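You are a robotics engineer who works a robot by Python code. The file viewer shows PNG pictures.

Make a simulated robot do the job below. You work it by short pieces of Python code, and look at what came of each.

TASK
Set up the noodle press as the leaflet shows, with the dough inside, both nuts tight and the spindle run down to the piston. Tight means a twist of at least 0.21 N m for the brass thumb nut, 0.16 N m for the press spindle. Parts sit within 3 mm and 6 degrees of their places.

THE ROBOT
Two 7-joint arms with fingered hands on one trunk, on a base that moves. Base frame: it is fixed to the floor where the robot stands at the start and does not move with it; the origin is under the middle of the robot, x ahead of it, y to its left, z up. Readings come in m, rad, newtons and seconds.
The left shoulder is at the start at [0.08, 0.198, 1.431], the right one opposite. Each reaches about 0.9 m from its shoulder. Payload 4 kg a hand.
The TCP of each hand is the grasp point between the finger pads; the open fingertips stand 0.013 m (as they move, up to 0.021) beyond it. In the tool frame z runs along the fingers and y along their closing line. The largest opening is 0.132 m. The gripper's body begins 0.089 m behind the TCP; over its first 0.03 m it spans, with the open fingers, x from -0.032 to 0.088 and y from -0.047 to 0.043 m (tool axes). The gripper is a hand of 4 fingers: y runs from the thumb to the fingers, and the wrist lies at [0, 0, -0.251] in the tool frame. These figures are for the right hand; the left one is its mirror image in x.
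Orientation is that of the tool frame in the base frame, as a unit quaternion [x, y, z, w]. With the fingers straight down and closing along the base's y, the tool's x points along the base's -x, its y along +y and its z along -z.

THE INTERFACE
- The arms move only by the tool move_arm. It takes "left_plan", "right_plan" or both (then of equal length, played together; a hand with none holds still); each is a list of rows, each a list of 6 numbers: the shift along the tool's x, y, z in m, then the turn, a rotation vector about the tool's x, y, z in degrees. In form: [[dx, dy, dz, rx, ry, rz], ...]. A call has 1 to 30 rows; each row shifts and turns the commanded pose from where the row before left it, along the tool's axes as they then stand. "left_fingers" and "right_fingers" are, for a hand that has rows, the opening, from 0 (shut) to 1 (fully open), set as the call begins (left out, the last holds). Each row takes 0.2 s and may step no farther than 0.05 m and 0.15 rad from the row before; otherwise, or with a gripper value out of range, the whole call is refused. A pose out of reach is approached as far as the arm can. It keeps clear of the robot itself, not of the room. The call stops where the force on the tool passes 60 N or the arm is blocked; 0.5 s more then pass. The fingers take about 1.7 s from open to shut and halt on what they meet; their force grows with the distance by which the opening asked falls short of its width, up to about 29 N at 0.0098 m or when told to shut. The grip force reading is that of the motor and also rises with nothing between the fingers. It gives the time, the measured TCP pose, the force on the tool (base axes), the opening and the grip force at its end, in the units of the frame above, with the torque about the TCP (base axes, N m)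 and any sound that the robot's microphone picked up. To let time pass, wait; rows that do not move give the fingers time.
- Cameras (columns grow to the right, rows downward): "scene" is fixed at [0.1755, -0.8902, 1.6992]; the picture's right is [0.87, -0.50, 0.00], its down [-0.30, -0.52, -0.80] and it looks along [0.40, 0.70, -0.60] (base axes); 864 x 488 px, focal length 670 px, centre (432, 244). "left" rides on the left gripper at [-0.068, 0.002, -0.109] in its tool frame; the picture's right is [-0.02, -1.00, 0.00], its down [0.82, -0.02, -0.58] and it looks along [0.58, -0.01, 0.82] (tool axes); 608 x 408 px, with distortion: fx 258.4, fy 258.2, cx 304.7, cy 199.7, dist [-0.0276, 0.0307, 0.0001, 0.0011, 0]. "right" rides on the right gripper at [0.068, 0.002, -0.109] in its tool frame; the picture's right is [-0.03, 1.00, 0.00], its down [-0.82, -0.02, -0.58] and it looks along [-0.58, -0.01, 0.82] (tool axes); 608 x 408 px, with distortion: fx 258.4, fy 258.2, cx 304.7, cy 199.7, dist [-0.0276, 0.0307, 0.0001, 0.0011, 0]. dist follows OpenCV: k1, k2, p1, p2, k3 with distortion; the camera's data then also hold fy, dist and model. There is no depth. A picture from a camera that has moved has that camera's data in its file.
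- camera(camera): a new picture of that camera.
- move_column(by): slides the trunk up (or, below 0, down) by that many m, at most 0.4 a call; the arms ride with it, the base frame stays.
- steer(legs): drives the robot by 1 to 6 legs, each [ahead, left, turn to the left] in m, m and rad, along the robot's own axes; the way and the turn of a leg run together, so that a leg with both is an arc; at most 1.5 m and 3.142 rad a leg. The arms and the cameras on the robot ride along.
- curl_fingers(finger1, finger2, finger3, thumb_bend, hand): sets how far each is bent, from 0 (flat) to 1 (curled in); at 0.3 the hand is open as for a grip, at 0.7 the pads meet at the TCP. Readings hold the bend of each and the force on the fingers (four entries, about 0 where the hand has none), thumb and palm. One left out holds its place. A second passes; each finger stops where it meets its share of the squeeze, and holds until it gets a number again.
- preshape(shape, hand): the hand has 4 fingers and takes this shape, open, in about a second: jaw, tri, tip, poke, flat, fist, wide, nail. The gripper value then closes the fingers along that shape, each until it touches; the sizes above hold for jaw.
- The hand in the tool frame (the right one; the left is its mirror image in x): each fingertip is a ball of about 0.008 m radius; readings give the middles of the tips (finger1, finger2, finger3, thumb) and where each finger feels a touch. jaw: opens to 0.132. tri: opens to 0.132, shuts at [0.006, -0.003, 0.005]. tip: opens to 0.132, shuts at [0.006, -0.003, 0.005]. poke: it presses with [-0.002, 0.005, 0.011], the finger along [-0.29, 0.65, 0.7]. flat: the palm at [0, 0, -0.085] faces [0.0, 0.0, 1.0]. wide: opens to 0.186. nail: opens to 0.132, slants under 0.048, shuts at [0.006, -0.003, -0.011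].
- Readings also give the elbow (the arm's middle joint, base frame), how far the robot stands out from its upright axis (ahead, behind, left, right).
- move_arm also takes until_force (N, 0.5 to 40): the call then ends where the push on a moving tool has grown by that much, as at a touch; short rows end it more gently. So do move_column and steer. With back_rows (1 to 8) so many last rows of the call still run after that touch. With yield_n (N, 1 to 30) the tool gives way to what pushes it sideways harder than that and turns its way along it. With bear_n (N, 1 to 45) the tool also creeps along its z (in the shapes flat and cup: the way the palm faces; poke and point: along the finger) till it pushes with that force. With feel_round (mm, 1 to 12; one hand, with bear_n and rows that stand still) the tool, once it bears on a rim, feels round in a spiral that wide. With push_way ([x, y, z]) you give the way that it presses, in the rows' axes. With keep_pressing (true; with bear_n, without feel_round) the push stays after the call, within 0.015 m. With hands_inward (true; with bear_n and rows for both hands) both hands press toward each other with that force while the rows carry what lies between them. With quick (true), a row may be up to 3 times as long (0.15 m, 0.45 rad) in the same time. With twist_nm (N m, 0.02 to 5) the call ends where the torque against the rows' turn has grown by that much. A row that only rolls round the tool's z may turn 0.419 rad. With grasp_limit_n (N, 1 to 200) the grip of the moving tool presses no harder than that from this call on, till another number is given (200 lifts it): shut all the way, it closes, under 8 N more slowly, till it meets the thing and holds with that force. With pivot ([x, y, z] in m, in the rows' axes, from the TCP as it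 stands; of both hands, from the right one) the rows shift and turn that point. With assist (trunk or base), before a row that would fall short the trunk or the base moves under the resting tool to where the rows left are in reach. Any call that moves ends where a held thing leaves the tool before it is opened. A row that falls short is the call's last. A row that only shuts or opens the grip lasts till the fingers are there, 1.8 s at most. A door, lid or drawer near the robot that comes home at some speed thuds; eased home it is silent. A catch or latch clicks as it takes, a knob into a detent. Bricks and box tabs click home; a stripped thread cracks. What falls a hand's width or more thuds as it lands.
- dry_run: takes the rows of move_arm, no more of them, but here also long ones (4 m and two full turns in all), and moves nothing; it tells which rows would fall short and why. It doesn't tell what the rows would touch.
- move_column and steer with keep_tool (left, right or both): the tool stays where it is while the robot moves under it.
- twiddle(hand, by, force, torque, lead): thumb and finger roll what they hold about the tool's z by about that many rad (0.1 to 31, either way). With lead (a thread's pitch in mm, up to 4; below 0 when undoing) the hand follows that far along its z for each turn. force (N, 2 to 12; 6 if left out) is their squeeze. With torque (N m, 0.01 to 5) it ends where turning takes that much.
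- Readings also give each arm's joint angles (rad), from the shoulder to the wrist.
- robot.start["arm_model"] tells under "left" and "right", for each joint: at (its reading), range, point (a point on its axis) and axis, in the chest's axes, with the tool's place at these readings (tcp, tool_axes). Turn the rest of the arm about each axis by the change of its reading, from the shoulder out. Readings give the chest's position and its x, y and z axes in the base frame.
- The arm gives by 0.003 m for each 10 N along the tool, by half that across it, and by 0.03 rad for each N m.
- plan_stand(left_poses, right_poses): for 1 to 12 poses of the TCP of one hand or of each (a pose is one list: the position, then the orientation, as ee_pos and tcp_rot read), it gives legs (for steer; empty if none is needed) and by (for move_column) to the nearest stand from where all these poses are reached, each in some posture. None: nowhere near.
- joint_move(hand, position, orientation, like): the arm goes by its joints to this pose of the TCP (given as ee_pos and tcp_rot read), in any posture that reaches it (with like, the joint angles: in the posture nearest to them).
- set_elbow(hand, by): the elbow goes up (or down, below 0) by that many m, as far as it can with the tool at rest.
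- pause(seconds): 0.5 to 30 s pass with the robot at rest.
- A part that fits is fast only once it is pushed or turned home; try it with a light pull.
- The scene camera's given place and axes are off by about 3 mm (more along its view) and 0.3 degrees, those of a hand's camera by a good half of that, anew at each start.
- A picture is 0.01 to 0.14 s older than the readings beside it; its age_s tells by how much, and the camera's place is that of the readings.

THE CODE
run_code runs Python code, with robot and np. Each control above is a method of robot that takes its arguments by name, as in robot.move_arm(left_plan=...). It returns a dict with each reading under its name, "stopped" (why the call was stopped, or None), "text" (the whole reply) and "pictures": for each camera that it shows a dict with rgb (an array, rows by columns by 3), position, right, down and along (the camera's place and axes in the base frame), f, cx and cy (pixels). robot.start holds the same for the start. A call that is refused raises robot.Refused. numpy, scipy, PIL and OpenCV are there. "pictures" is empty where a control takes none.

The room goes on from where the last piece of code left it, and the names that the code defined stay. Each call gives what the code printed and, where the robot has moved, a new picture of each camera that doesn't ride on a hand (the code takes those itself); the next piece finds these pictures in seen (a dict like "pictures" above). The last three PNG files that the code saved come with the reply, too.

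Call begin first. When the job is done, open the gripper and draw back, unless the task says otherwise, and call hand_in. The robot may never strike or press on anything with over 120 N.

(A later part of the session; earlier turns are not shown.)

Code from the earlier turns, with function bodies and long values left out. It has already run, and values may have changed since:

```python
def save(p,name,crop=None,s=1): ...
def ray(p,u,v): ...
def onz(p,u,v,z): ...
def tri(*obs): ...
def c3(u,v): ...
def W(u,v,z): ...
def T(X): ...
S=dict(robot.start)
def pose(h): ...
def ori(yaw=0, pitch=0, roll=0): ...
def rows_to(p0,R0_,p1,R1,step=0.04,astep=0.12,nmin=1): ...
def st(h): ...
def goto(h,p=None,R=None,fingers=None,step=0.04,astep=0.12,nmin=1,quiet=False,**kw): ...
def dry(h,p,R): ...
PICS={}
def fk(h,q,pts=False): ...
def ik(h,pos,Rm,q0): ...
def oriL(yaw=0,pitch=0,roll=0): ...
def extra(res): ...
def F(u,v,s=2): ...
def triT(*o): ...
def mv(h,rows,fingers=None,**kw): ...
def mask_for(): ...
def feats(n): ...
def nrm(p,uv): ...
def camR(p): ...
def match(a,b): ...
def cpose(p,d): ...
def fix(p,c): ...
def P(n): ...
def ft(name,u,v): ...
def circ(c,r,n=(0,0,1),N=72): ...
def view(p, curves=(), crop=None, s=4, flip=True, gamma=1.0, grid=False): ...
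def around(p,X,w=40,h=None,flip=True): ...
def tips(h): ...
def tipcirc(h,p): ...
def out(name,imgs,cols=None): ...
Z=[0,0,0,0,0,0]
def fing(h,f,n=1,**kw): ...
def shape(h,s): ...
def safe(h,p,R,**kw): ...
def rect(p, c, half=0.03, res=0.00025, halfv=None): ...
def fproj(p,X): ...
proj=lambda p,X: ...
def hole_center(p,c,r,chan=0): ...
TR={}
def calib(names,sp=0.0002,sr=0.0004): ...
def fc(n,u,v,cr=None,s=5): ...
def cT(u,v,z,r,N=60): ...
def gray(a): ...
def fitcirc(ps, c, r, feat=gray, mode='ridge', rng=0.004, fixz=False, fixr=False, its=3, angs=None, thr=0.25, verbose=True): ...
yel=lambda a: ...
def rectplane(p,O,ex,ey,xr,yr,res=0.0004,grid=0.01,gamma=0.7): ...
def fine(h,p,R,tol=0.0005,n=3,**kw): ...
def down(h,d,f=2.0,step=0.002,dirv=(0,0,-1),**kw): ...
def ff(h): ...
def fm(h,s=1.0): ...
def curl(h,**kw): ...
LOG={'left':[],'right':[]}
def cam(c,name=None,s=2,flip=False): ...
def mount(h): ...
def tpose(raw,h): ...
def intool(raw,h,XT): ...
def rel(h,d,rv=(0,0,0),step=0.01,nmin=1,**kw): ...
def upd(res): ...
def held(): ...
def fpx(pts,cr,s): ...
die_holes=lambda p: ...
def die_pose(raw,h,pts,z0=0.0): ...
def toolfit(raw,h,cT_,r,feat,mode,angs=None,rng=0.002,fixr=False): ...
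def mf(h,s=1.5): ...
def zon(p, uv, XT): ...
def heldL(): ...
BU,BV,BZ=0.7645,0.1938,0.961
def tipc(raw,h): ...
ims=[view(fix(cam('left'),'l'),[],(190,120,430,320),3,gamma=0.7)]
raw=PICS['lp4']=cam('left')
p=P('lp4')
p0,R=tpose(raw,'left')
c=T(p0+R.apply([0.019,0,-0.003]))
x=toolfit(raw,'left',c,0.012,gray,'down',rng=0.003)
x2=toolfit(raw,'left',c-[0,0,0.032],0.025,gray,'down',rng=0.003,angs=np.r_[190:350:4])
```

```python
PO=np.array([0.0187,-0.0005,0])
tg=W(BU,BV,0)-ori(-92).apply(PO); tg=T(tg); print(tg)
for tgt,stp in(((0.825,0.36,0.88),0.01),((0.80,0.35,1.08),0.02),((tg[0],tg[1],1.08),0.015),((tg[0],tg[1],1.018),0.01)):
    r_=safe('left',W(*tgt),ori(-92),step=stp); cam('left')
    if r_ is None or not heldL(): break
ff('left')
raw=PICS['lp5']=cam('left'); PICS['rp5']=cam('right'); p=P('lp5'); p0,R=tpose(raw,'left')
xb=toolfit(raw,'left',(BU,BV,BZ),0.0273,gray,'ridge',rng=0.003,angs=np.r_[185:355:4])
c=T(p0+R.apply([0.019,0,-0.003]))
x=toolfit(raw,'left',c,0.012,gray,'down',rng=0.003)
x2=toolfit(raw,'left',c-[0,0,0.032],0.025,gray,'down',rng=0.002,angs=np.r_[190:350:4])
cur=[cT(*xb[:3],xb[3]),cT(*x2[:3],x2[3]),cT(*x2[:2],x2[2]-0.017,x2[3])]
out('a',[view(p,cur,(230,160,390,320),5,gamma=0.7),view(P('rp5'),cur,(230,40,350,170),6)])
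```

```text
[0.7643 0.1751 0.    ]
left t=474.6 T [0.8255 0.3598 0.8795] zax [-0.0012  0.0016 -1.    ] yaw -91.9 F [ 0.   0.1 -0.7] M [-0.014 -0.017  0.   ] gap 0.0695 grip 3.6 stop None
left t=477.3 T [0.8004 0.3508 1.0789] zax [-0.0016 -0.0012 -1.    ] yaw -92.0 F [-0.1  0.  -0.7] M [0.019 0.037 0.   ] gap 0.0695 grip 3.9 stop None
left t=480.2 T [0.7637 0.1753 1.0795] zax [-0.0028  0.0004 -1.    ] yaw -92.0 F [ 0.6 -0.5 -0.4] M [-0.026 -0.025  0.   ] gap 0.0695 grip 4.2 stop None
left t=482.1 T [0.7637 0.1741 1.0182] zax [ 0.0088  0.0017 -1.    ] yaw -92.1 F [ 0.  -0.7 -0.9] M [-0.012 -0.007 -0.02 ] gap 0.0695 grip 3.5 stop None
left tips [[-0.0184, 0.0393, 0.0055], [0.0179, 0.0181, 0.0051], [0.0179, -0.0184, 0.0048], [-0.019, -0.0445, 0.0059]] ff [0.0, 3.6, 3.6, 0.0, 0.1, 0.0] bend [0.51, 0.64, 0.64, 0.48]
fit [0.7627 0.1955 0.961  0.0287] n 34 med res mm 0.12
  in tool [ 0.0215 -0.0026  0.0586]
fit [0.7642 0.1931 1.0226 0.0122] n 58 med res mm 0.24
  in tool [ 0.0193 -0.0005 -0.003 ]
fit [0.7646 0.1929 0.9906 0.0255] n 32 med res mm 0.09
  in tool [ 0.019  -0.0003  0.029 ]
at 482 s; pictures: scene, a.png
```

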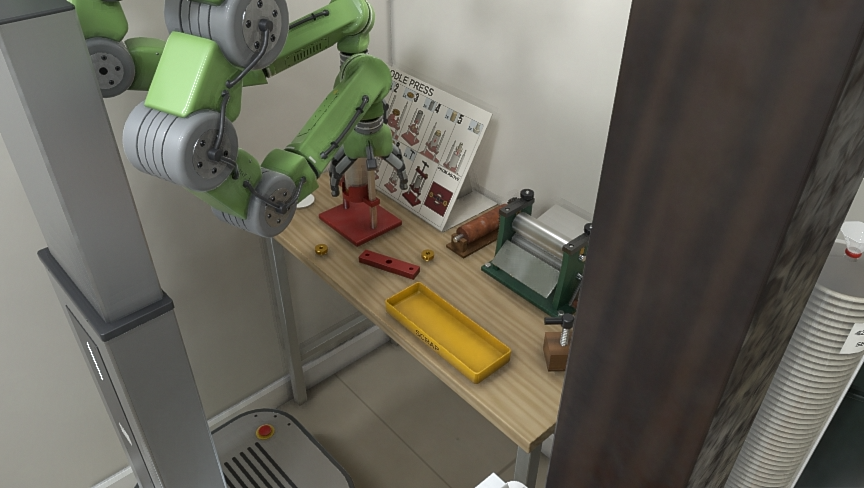

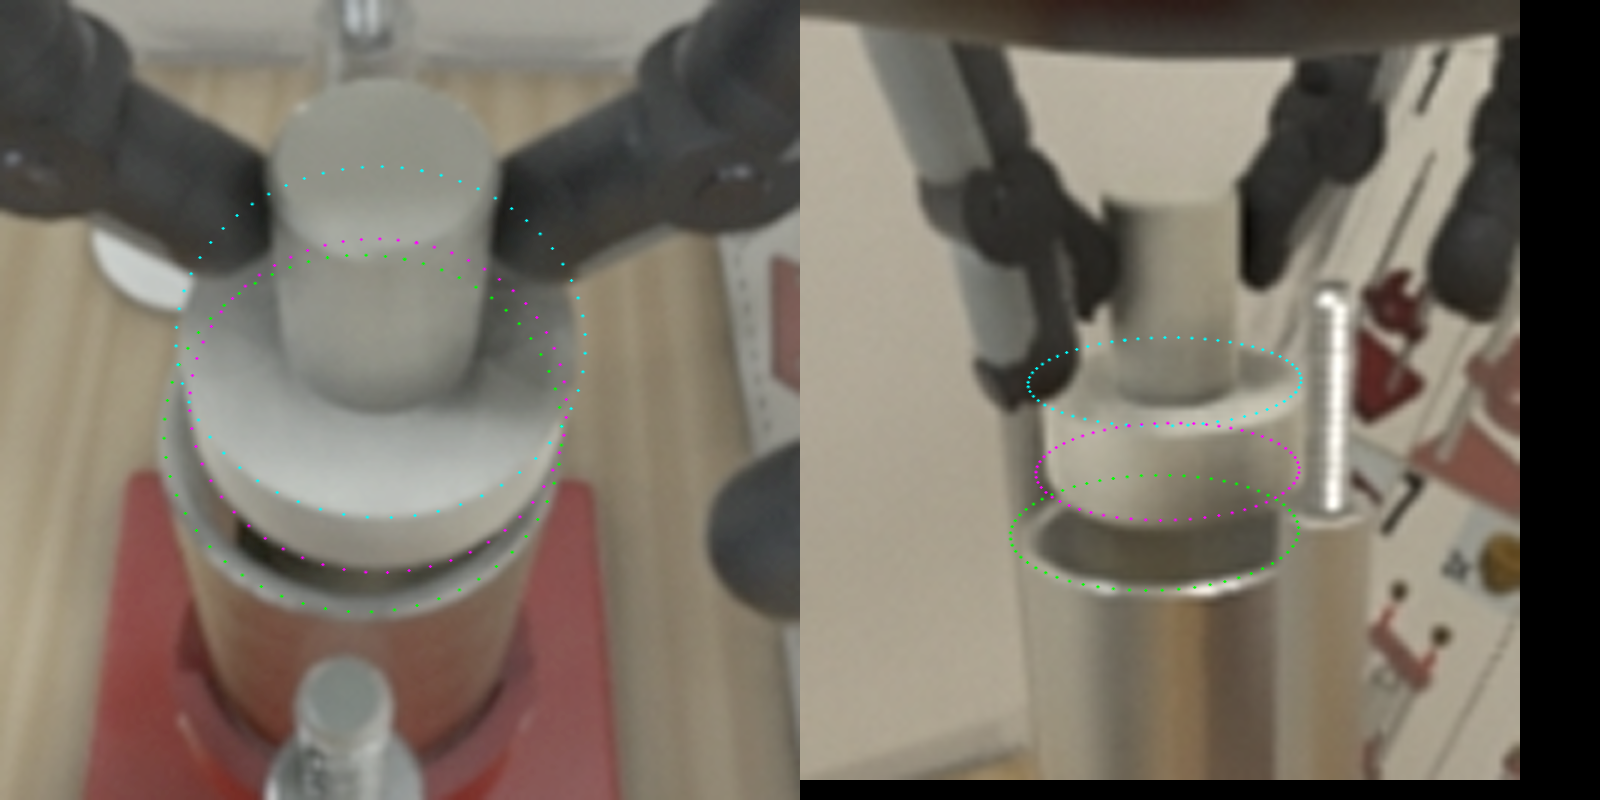

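```python
rel('left',[0.0019,-0.0022,0]); rel('left',[0,0,0.008],step=0.004)
raw=PICS['lp6']=cam('left'); PICS['rp6']=cam('right'); p=P('lp6'); p0,R=tpose(raw,'left')
print(intool(raw,'left',(BU,BV,BZ)))
out('a',[view(p,[],(230,160,390,320),5,gamma=0.7),view(P('rp6'),[],(230,40,350,170),6)])
```

```text
left t=482.6 T [0.7618 0.1765 1.0192] zax [ 0.01    0.0001 -0.9999] yaw -92.1 F [-0.4  0.3 -0.4] M [ 0.007 -0.012  0.   ] gap 0.0695 grip 3.5 stop None
left t=483.3 T [0.7623 0.1758 1.0115] zax [ 0.0088  0.0017 -1.    ] yaw -92.1 F [-0.5  0.3 -1.2] M [-0.002 -0.01   0.   ] gap 0.0695 grip 3.5 stop None
[0.0176 0.0019 0.0504]
at 483 s; pictures: scene, a.png
```

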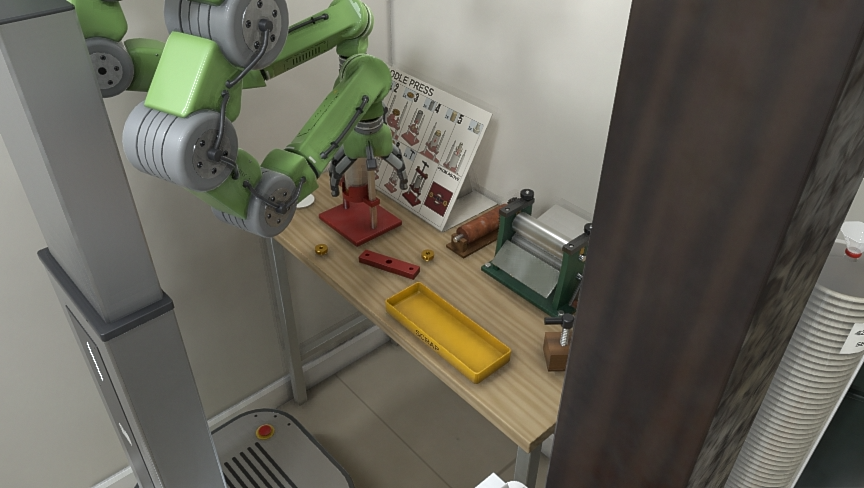

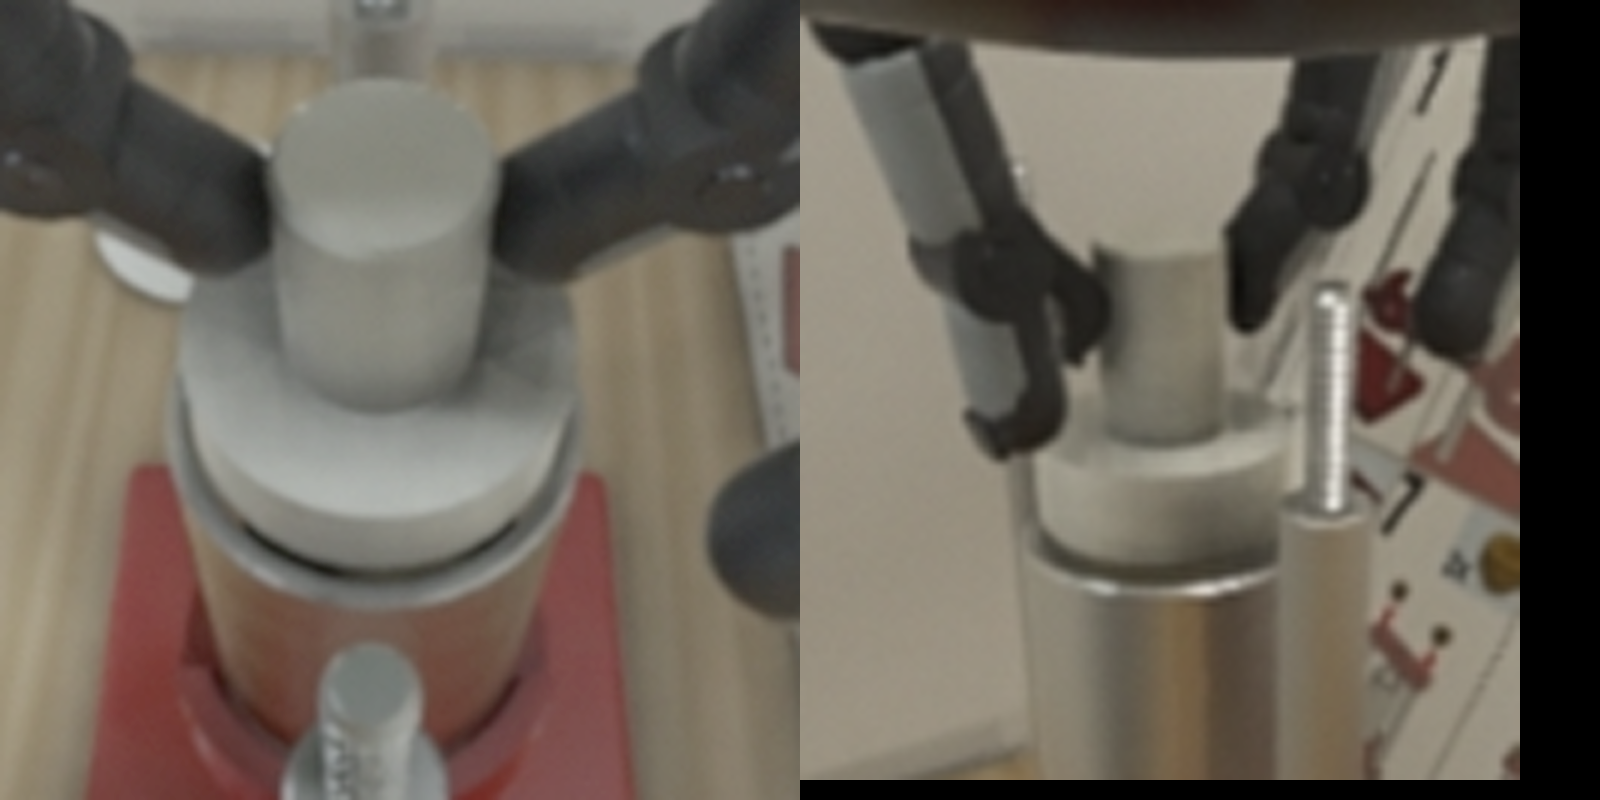

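```python
rel('left',[0,-0.0003,0])
res=down('left',0.020,1.5,0.001); 
if heldL(): res=down('left',0.024,1.5,0.001)
ff('left'); print(S['left_touch']); mf('left',1)
out('a',[view(fix(cam('left'),'l'),[],(230,160,390,320),5,gamma=0.7),view(fix(cam('right'),'r'),[],(230,40,350,170),6)])
```

```text
left t=484.0 T [0.763  0.176  1.0118] zax [ 0.0088  0.0017 -1.    ] yaw -92.1 F [ 0.   0.  -0.6] M [-0.01   0.002 -0.01 ] gap 0.0695 grip 3.6 stop None
left t=488.5 T [0.762  0.1781 0.9897] zax [ 0.0088  0.0017 -1.    ] yaw -92.1 F [-0.5 -0.2 -0.1] M [ 0.007 -0.012  0.01 ] gap 0.0695 grip 3.9 stop None
  >> ["stopped in row 18 (left hand): the force on the tool changed by as much as was asked; the commanded pose now lies on the row's line, as far along as the tool got"]
left t=492.5 T [0.7628 0.1772 0.9749] zax [ 0.0076  0.0032 -1.    ] yaw -92.1 F [-0.5 -0.7 -0.2] M [ 0.044  0.01  -0.01 ] gap 0.0695 grip 4.3 stop stopped in row 18 (left hand): the force on the tool changed by as much as was asked; the commanded pose now lies on the row's line, as far along as the tool got
left tips [[-0.0184, 0.0393, 0.0055], [0.0179, 0.0181, 0.0051], [0.0179, -0.0184, 0.0048], [-0.019, -0.0445, 0.0059]] ff [0.0, 3.7, 3.9, 0.1, 0.1, 0.0] bend [0.51, 0.64, 0.64, 0.48]
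[None, [0.018, 0.0122, 0.0053], [0.0191, -0.0119, 0.0055], None]
mean F(T) [ 0.03  0.17 -0.05] M [-0.034  0.029 -0.02 ]
at 493 s; pictures: scene, a.png
```

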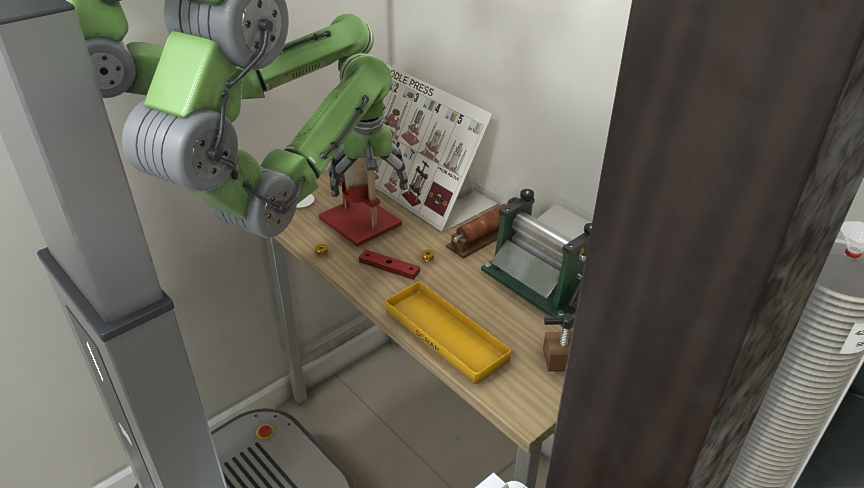

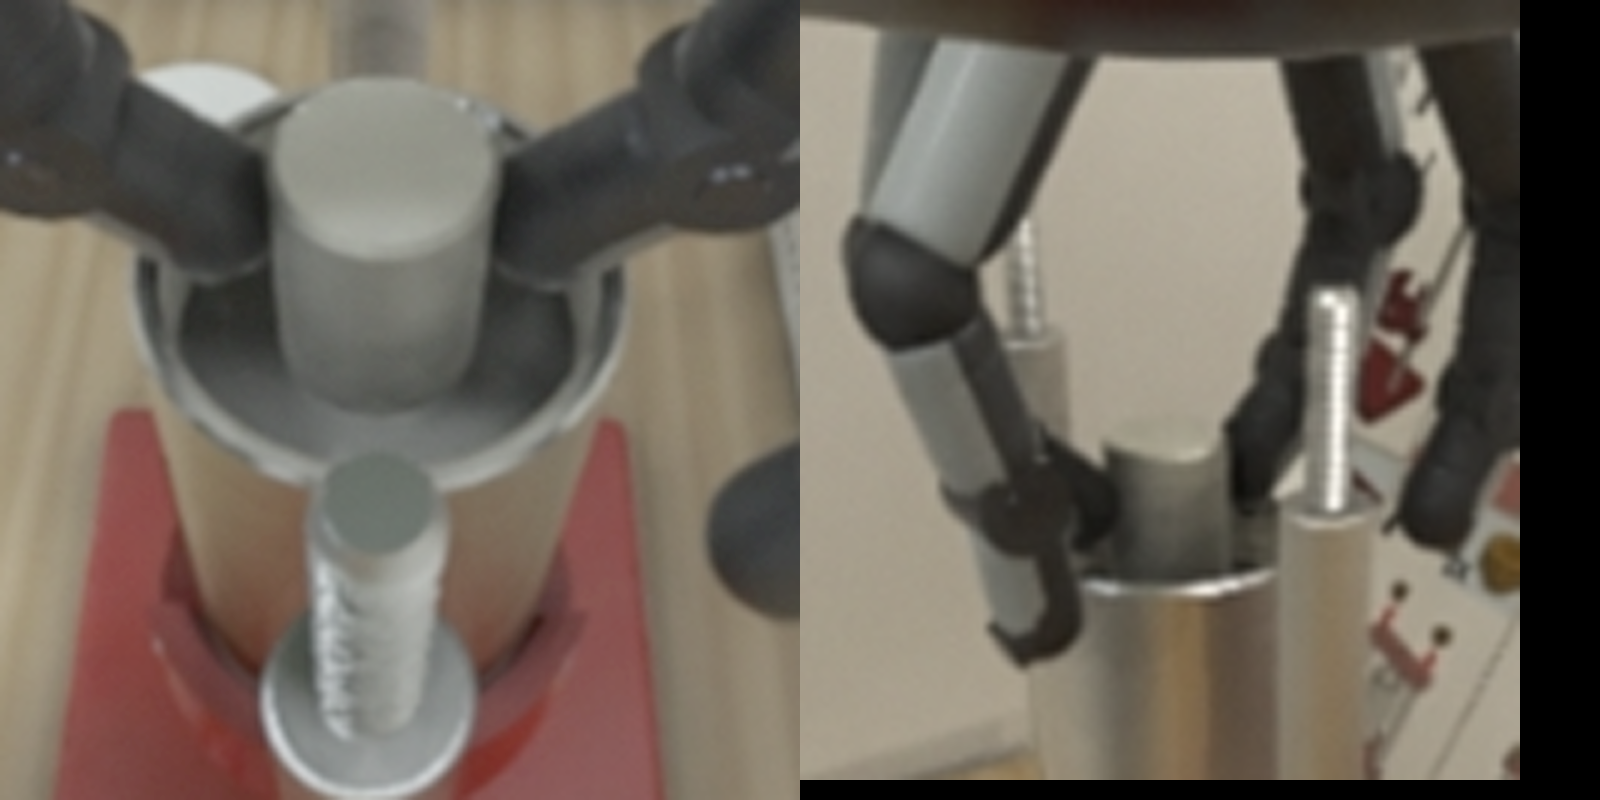

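```python
rel('left',[0,0,-0.002])
fing('left',0.45); st('left')
res=down('left',-0.075,3.0,0.005)
raw=PICS['lp7']=cam('left'); PICS['rp7']=cam('right')
out('a',[view(P('lp7'),[],(230,200,390,360),5,gamma=0.7),view(P('rp7'),[],(230,40,350,170),6)])
```

```text
left t=493.9 T [0.7624 0.1764 0.9788] zax [ 0.01    0.0001 -0.9999] yaw -92.1 F [0.2 0.5 0. ] M [-0.002 -0.01  -0.04 ] gap 0.0695 grip 4.0 stop None
left t=495.0 T [0.7623 0.1764 0.9789] zax [ 0.01    0.0001 -0.9999] yaw -92.1 F [0.8 0.7 0.5] M [-0.026 -0.025  0.   ] gap 0.0579 grip 0.0 stop None
left t=498.4 T [0.7623 0.1779 1.0526] zax [ 0.0104  0.0029 -0.9999] yaw -92.1 F [-0.  -0.1 -0.4] M [-0.022 -0.005 -0.02 ] gap 0.0587 grip 0.1 stop None
at 498 s; pictures: scene, a.png
```

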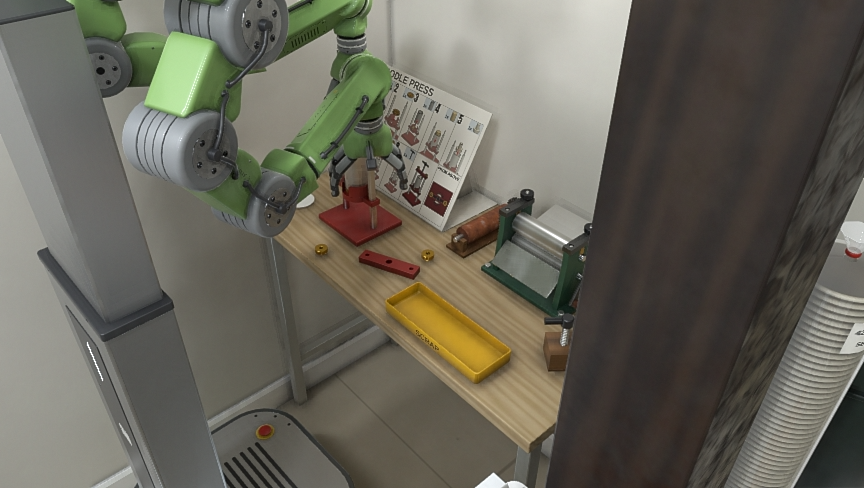

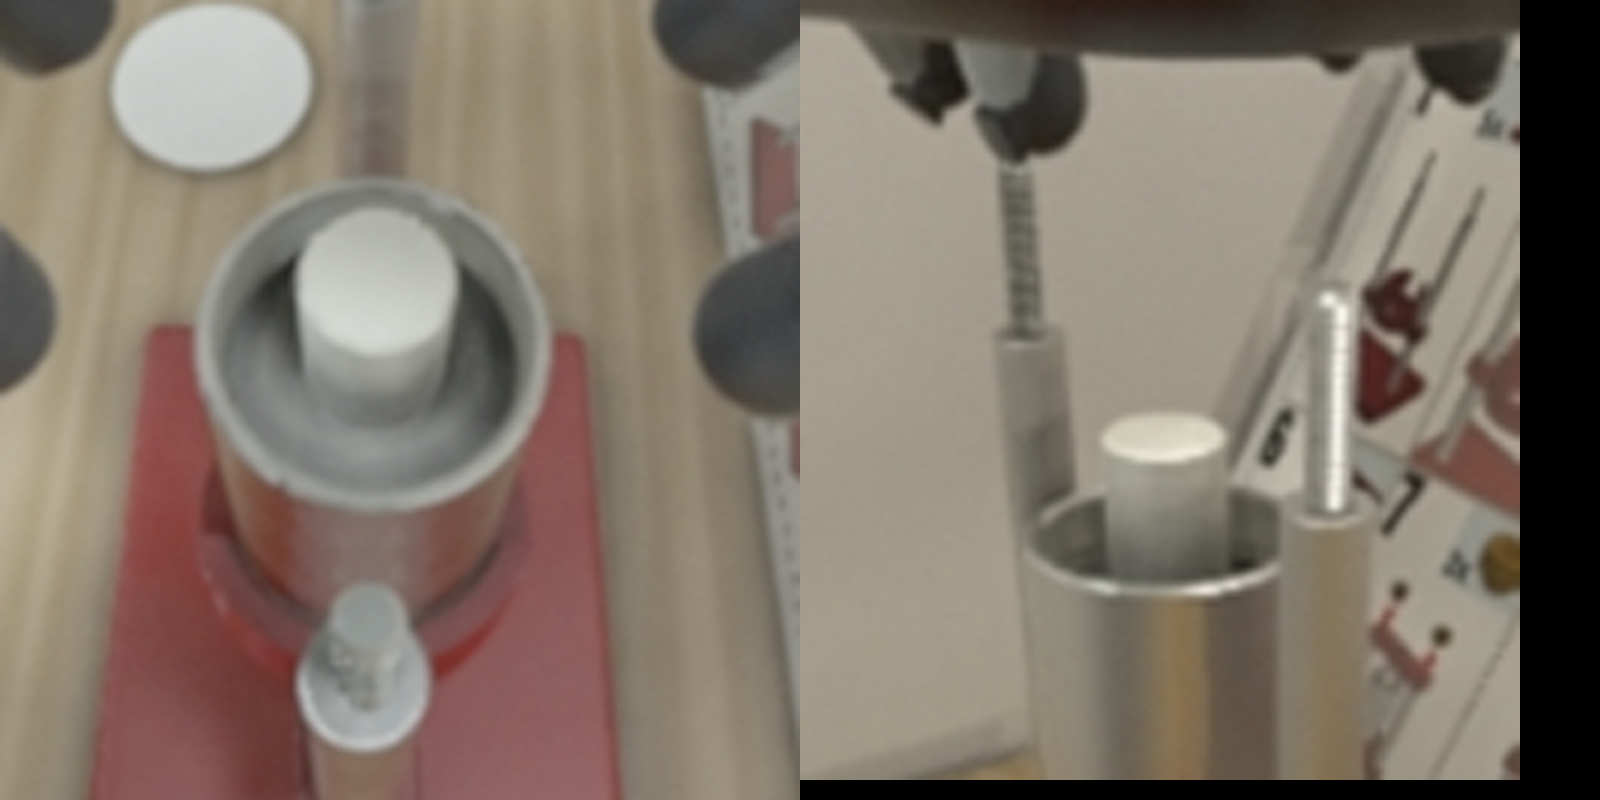

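```python
def fo(n,u,v,cr,s): return (P(n),*fpx([(u,v)],cr,s)[0])
print('piston top',triT(fo('lp7',377,280,(230,200),5),fo('rp7',364,437,(230,40),6)))
print('stud R top',triT(fo('lp7',369,615,(230,200),5),fo('rp7',532,292,(230,40),6),fo('lp6',371,683,(230,160),5),fo('rb5',566,563,(220,190),4),fo('rd14',621,449,(200,220),4)))
print('shoulder R',triT(fo('lp7',365,688,(230,200),5),fo('rp7',525,512,(230,40),6),fo('rb5',524,610,(220,190),4),fo('rd14',583,492,(200,220),4)))
safe('left',W(0.72,0.32,1.06),ori(-110),fingers=0.7)
safe('left',W(0.70,0.33,1.05),ori(-175),astep=0.14)
safe('left',W(0.69,0.335,1.04),oriL(-55,8),astep=0.14)
print(S['stands out'])
cam('left','lv1',flip=True)
```

```text
piston top (array([0.7633, 0.1953, 0.9797]), array([1.7, 1.7]))
stud R top (array([0.7611, 0.139 , 1.0196]), array([2.2, 1.5, 1.9, 1.3, 2.1]))
shoulder R (array([0.7615, 0.1381, 0.9844]), array([2.2, 0.6, 0.8, 1.4]))
left t=499.8 T [0.722  0.3208 1.0602] zax [-0.0053 -0.0028 -1.    ] yaw -110.0 F [ 0.9 -0.4  0.6] M [0.007 0.029 0.   ] gap 0.0908 grip 0.1 stop None
left t=502.1 T [0.6971 0.3274 1.0503] zax [ 0.0003  0.004  -1.    ] yaw -175.1 F [ 0.   0.5 -0.2] M [0.021 0.046 0.04 ] gap 0.0908 grip 0.1 stop None
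left t=504.1 T [0.6914 0.3361 1.0392] zax [ 0.0821 -0.1136 -0.9901] yaw 125.2 F [-0.5  0.5  0.3] M [ 0.049 -0.012  0.02 ] gap 0.0908 grip 0.2 stop None
[0.492, 0.275, 0.356, 0.299]
at 504 s; pictures: scene, lv1.png
```

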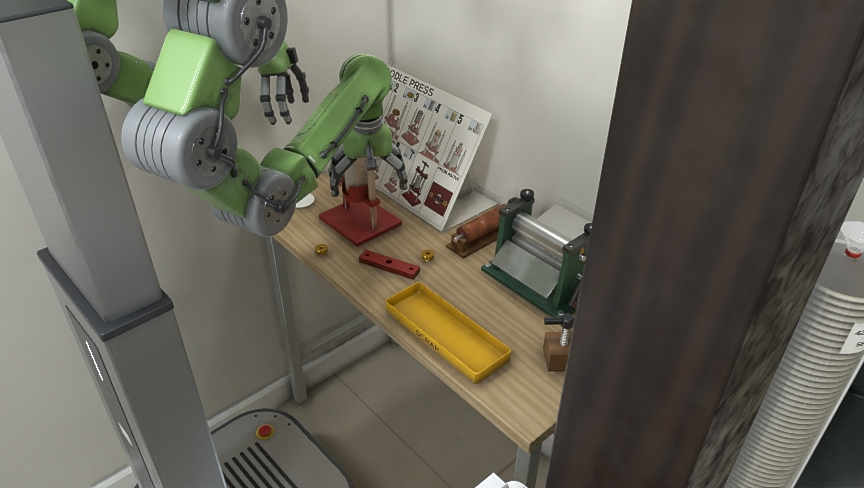

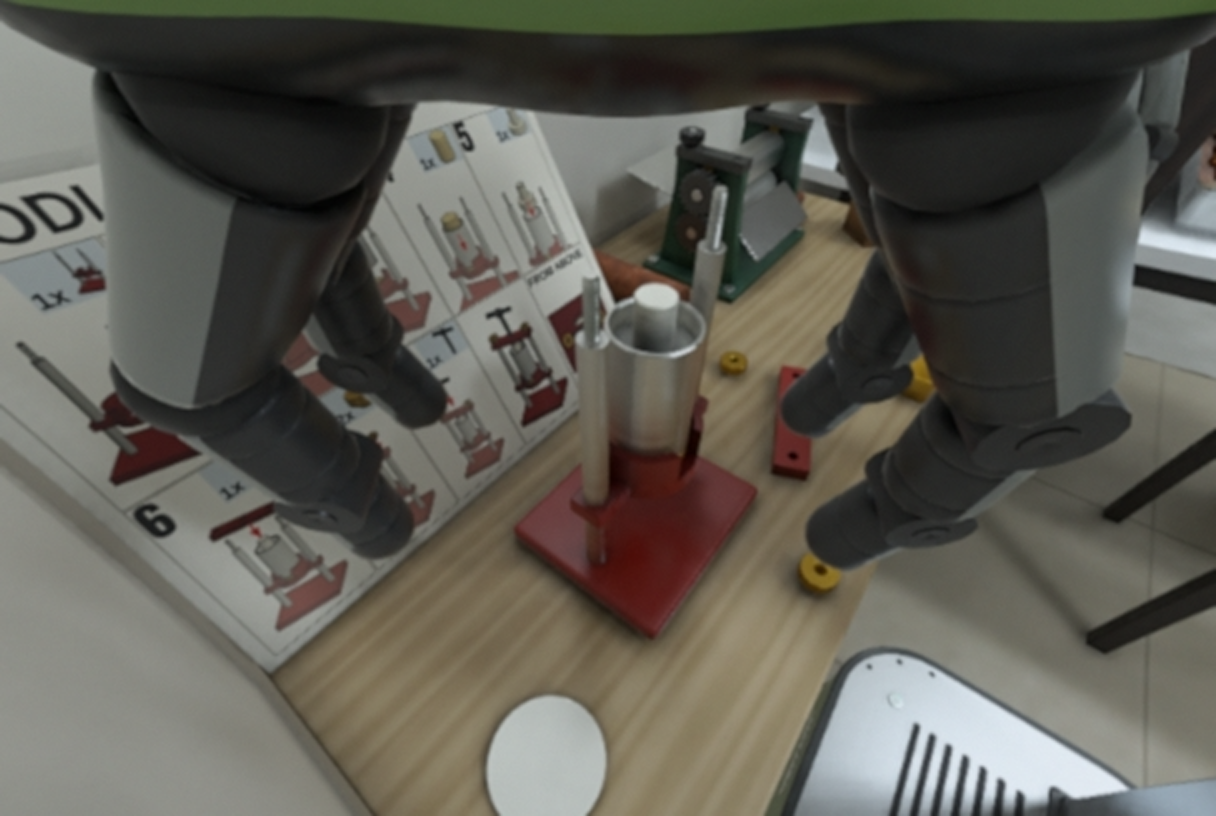

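```python
safe('right',W(0.69,0.0,0.95),ori(110.5),fingers=0.36,astep=0.14)
safe('right',W(0.7029,0.0129,0.83),ori(110.5))
raw=PICS['rbm1']=cam('right'); p=P('rbm1')
def holes3(raw,h,cs,rs):
    p=fix(raw,h[0]); o=[]
    for c,r_ in zip(cs,rs):
        X,rr,q=hole_center(p,np.array(c),r_); t_=intool(raw,h,X); print(X.round(4),'r %.4f q %.2f'%(rr,q),'tool',t_); o.append(t_)
    return np.array(o)
H=holes3(raw,'right',[T(TR[k]['X']) for k in('h1','h2','h3')],[0.0045,0.0072,0.0045])
print(np.degrees(np.arctan2(H[2,1]-H[0,1],H[2,0]-H[0,0])))
out('a',[view(p,[],None,2)])
```

```text
right t=506.6 T [ 0.6895 -0.0012  0.952 ] zax [ 0.0041  0.0017 -1.    ] yaw 110.6 F [-0.1  0.6 -0.3] M [-0.01   0.002 -0.01 ] gap 0.0475 grip 0.0 stop None
right t=507.9 T [0.7028 0.0143 0.8298] zax [-0.004  -0.0045 -1.    ] yaw 110.6 F [-0.3  0.3  0.5] M [ 0.015 -0.024 -0.01 ] gap 0.0475 grip 0.1 stop None
[0.6822 0.0668 0.7744] r 0.0045 q 0.05 tool [-0.0573 -0.0003  0.0565]
[0.702  0.0139 0.7744] r 0.0073 q 0.10 tool [-0.0008 -0.0002  0.0566]
[ 0.7218 -0.0391  0.7743] r 0.0048 q 0.01 tool [ 0.0557 -0.0001  0.0568]
0.10178617365581437
at 508 s; pictures: scene, a.png
```

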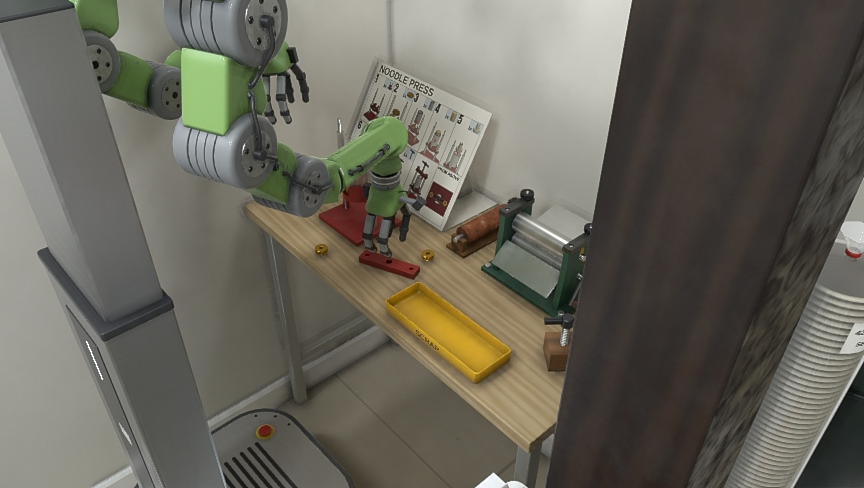

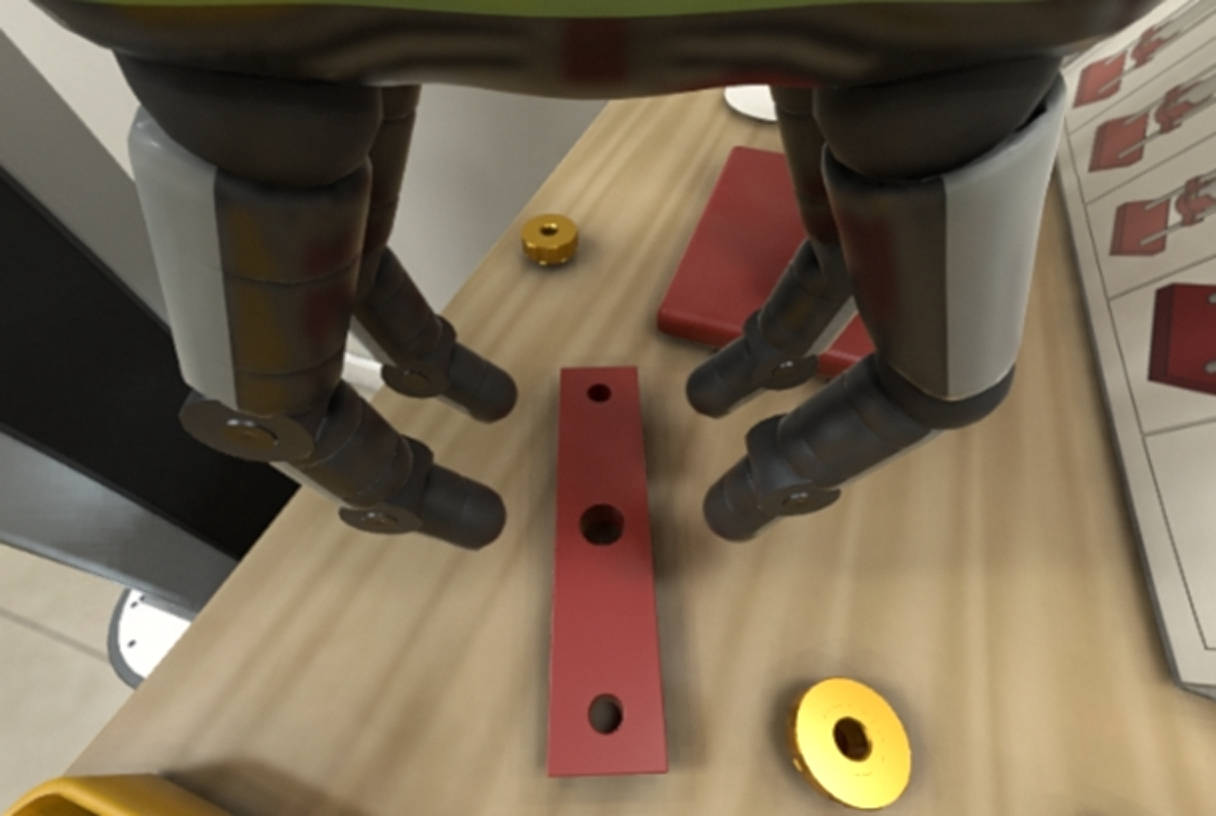

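```python
rel('right',[-0.0004,-0.0002,0])
res=down('right',0.046,3.0,0.004)
res=down('right',0.015,2.0,0.001)
res=mv('right',[Z]*3,0.0,grasp_limit_n=14,bear_n=2); st('right'); ff('right');print(S['right_touch'])
rel('right',[0,0,-0.008],step=0.002); mf('right',3); ff('right');print(S['right_touch'])
raw=PICS['rbm2']=cam('right'); p=P('rbm2'); p0,R=tpose(raw,'right')
HB=holes3(raw,'right',[T(p0+R.apply([x_,0,0.0005])) for x_ in(-0.056,0,0.056)],[0.0045,0.0072,0.0045])
out('a',[view(p,[],None,2)])
```

```text
right t=508.1 T [0.7024 0.0144 0.8303] zax [-0.0011 -0.0043 -1.    ] yaw 110.7 F [ 0.1  0.2 -0.3] M [ 0.032  0.003 -0.03 ] gap 0.0475 grip 0.2 stop None
right t=510.9 T [0.7028 0.0135 0.7842] zax [-0.0011 -0.0043 -1.    ] yaw 110.7 F [-0.7  0.2  0.3] M [-0.005  0.022 -0.02 ] gap 0.0475 grip 0.1 stop None
  >> ["stopped in row 13 (right hand): the force on the tool changed by as much as was asked; the commanded pose now lies on the row's line, as far along as the tool got"]
right t=514.0 T [0.7022 0.0124 0.7732] zax [-0.0011 -0.0043 -1.    ] yaw 110.7 F [ 0.7  0.4 -1. ] M [ 0.015 -0.024  0.   ] gap 0.0476 grip 0.1 stop stopped in row 13 (right hand): the force on the tool changed by as much as was asked; the commanded pose now lies on the row's line, as far along as the tool got
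right t=516.6 T [0.7007 0.0144 0.7735] zax [ 0.0002 -0.0028 -1.    ] yaw 110.7 F [ 2.1 -0.4  2.3] M [ 0.005 -0.022 -0.01 ] gap 0.0287 grip 14.3 stop None
right tips [[0.0179, 0.0218, 0.0037], [-0.0174, 0.0223, 0.0045], [-0.0185, -0.0199, 0.0046], [0.0191, -0.0196, 0.0049]] ff [12.1, 12.9, 12.3, 0.1, 14.4, 0.1] bend [0.62, 0.62, 0.63, 0.62]
[[0.0178, 0.017, 0.0035], [-0.018, 0.0164, 0.0051], [-0.0176, -0.0152, 0.0038], [0.019, -0.0159, 0.0057]]
right t=518.0 T [0.7017 0.014  0.7815] zax [-0.0026 -0.003  -1.    ] yaw 110.6 F [-0.7  0.5 -4.2] M [ 0.017 -0.014 -0.01 ] gap 0.0284 grip 14.0 stop None
mean F(T) [-0.05  0.04 -4.67] M [-0.007  0.012 -0.05 ]
right tips [[0.0179, 0.0218, 0.0037], [-0.018, 0.0225, 0.0048], [-0.018, -0.0203, 0.0053], [0.0191, -0.0196, 0.0049]] ff [12.0, 12.1, 11.6, 0.1, 12.3, 0.0] bend [0.62, 0.62, 0.63, 0.62]
[[0.0179, 0.0163, 0.0042], [-0.0184, 0.0169, 0.005], [-0.0186, -0.0149, 0.0048], [0.0191, -0.0156, 0.0049]]
[0.6816 0.0659 0.7818] r 0.0046 q 0.09 tool [-0.057   0.      0.0005]
[0.7011 0.013  0.7818] r 0.0072 q 0.05 tool [-0.0006  0.0004  0.0005]
[ 0.7206 -0.0397  0.7819] r 0.0048 q 0.01 tool [0.0557 0.0007 0.0005]
at 521 s; pictures: scene, a.png
```

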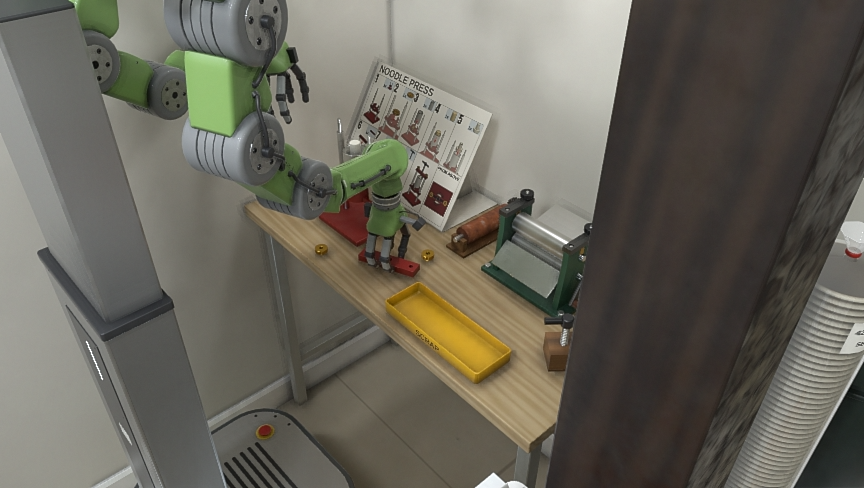

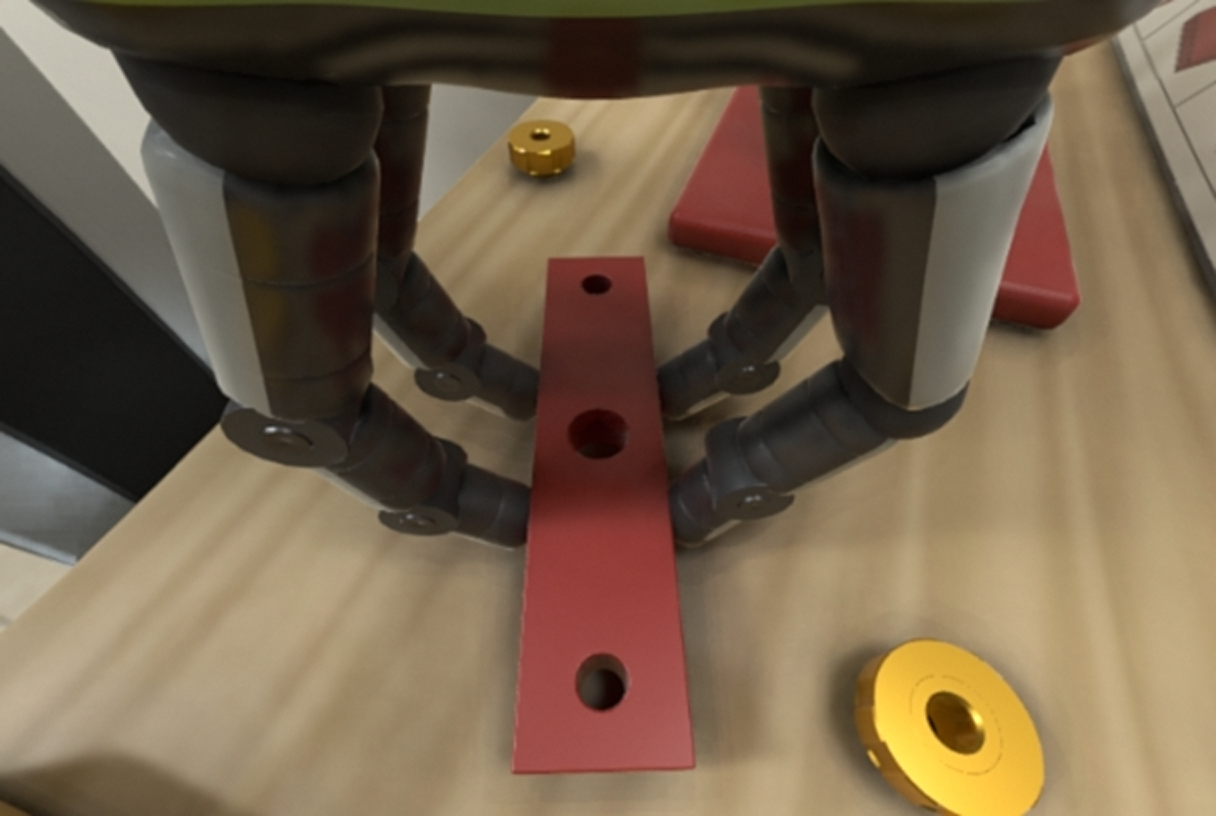

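```python
for tgt,yw,stp in(((0.70,0.01,0.86),110.5,0.01),((0.72,0.02,1.06),100,0.02),((0.788,0.193,1.06),88.4,0.015),((0.788,0.193,1.037),88.4,0.006)):
    r_=safe('right',W(*tgt),ori(yw),step=stp); cam('right')
    if r_ is None or not held(): break
ff('right'); print(S['right_touch'])
raw=PICS['rbm3']=cam('right'); PICS['lbm3']=cam('left')
SR=np.array([0.7620,0.1378,1.018]);SL=np.array([0.7655,0.2500,1.018])
cur=[cT(*SR,0.004,24),cT(*SL,0.004,24)]
out('a',[view(P('rbm3'),cur,(200,100,400,408),4,gamma=0.8),view(P('lbm3'),cur,(240,50,400,200),5,gamma=0.7)])
```

```text
right t=522.9 T [0.7001 0.0097 0.86  ] zax [-0.0026 -0.003  -1.    ] yaw 110.6 F [ 1.3  0.2 -4. ] M [-0.007  0.012  0.   ] gap 0.0284 grip 13.9 stop None
right t=525.6 T [0.7178 0.0193 1.0596] zax [-0.0013  0.0043 -1.    ] yaw 100.0 F [ 0.4 -0.4 -4.8] M [-0.003  0.032 -0.03 ] gap 0.0284 grip 13.7 stop None
right t=529.1 T [0.7904 0.1933 1.061 ] zax [ 0.0012 -0.0016 -1.    ] yaw 88.7 F [ 0.5  0.2 -4.8] M [-0.02   0.046 -0.04 ] gap 0.0284 grip 14.0 stop None
right t=530.6 T [0.7872 0.1925 1.0367] zax [ 0.  0. -1.] yaw 88.2 F [-0.9  0.3 -5.7] M [ 0.005  0.019 -0.02 ] gap 0.0274 grip 13.7 stop None
right tips [[0.0182, 0.0221, 0.0054], [-0.0178, 0.0214, 0.0045], [-0.018, -0.0212, 0.0046], [0.0191, -0.0196, 0.0049]] ff [11.7, 13.0, 12.6, 0.0, 11.9, 0.0] bend [0.62, 0.62, 0.63, 0.62]
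[[0.0177, 0.0172, 0.0048], [-0.0183, 0.0164, 0.004], [-0.0177, -0.0171, 0.0051], [0.0188, -0.015, 0.0046]]
at 531 s; pictures: scene, a.png
```

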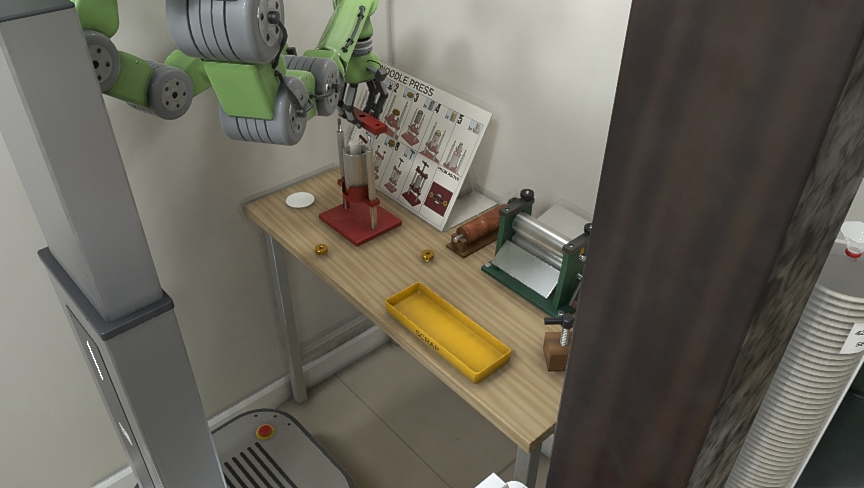

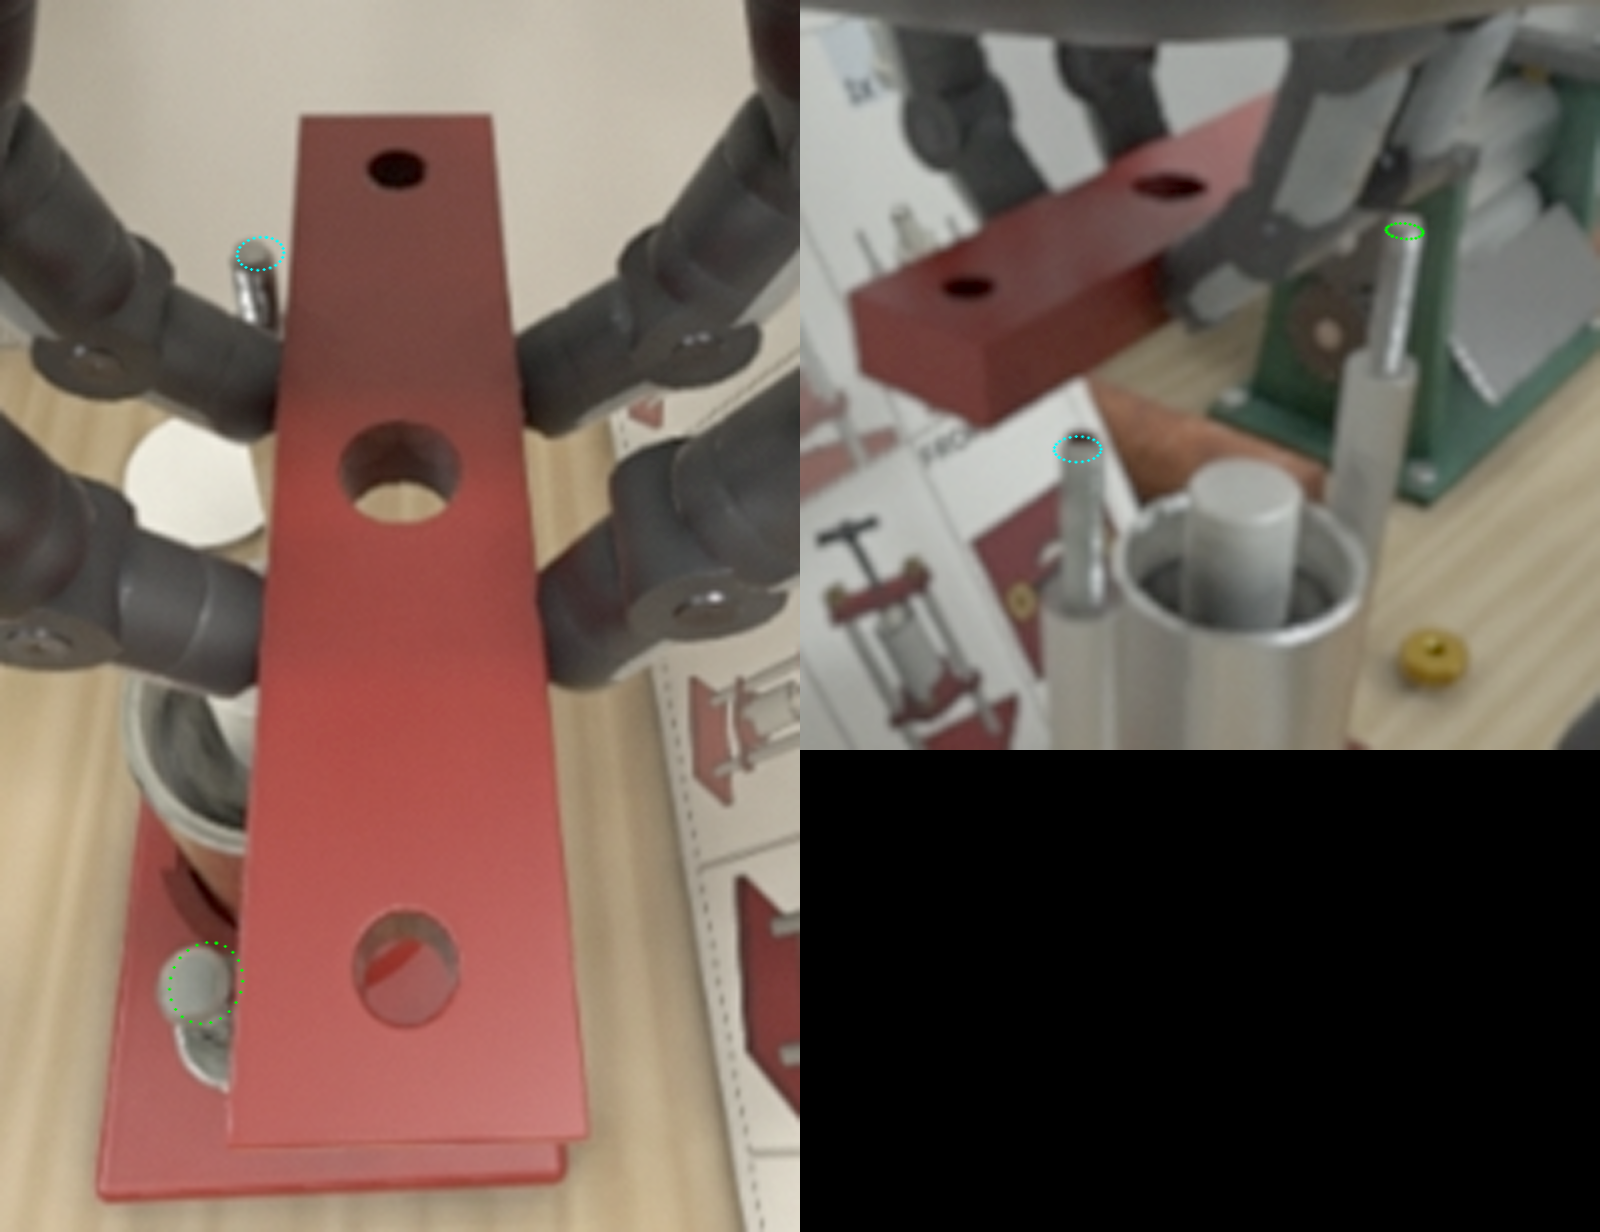

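```python
def pix2tool(raw,h,uv,ztool):
    p=fix(raw,h[0]); p0,R=tpose(raw,h); o,r_=ray(p,*uv); o=R.inv().apply(o-p0); r_=R.inv().apply(r_); return o+r_*(ztool-o[2])/r_[2]
raw=PICS['rbm3']; cr=(200,100)
print('L top tri',triT(fo('rbm3',254,253,cr,4),fo('lbm3',279,441,(240,50),5)),'R top tri',triT(fo('rbm3',195,982,cr,4),fo('lbm3',606,224,(240,50),5)))
zt=intool(raw,'right',(0.762,0.138,1.0195))[2]; print(zt)
sn=pix2tool(raw,'right',fpx([(195,982)],cr,4)[0],zt); sf=pix2tool(raw,'right',fpx([(254,253)],cr,4)[0],zt)
hn=pix2tool(raw,'right',fpx([(406.5,968)],cr,4)[0],0.0); hf=pix2tool(raw,'right',fpx([(396.5,169)],cr,4)[0],0.0)
print(sn,sf,hn,hf,np.linalg.norm(sn-sf),np.linalg.norm(hn-hf))
ang=np.degrees(np.arctan2(*(sn-sf)[[1,0]])-np.arctan2(*(hn-hf)[[1,0]])); print('turn',ang)
print('cols',[pix2tool(raw,'right',fpx([uv],cr,4)[0],0.0) for uv in[(230,1142),(589,1137),(301,116),(492,115),(353,968),(460,968)]])
```

```text
L top tri (array([0.765 , 0.2493, 1.0191]), array([0.5, 0.5])) R top tri (array([0.7614, 0.1378, 1.0196]), array([0.4, 0.4]))
0.017619773283479096
[0.0545 0.0235 0.0176] [-0.0565  0.0238  0.0176] [0.0562 0.0004 0.    ] [-0.0566 -0.0007  0.    ] 0.11099519704315626 0.11279316935266631
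turn -0.7619695256332655
cols [array([0.0693, 0.016 , 0.    ]), array([ 0.0698, -0.0151,  0.    ]), array([-0.0702,  0.0148,  0.    ]), array([-0.0696, -0.0167, -0.    ]), array([0.056 , 0.0055, 0.    ]), array([ 0.0563, -0.0046,  0.    ])]
at 531 s; pictures: none, as the robot has not moved
```

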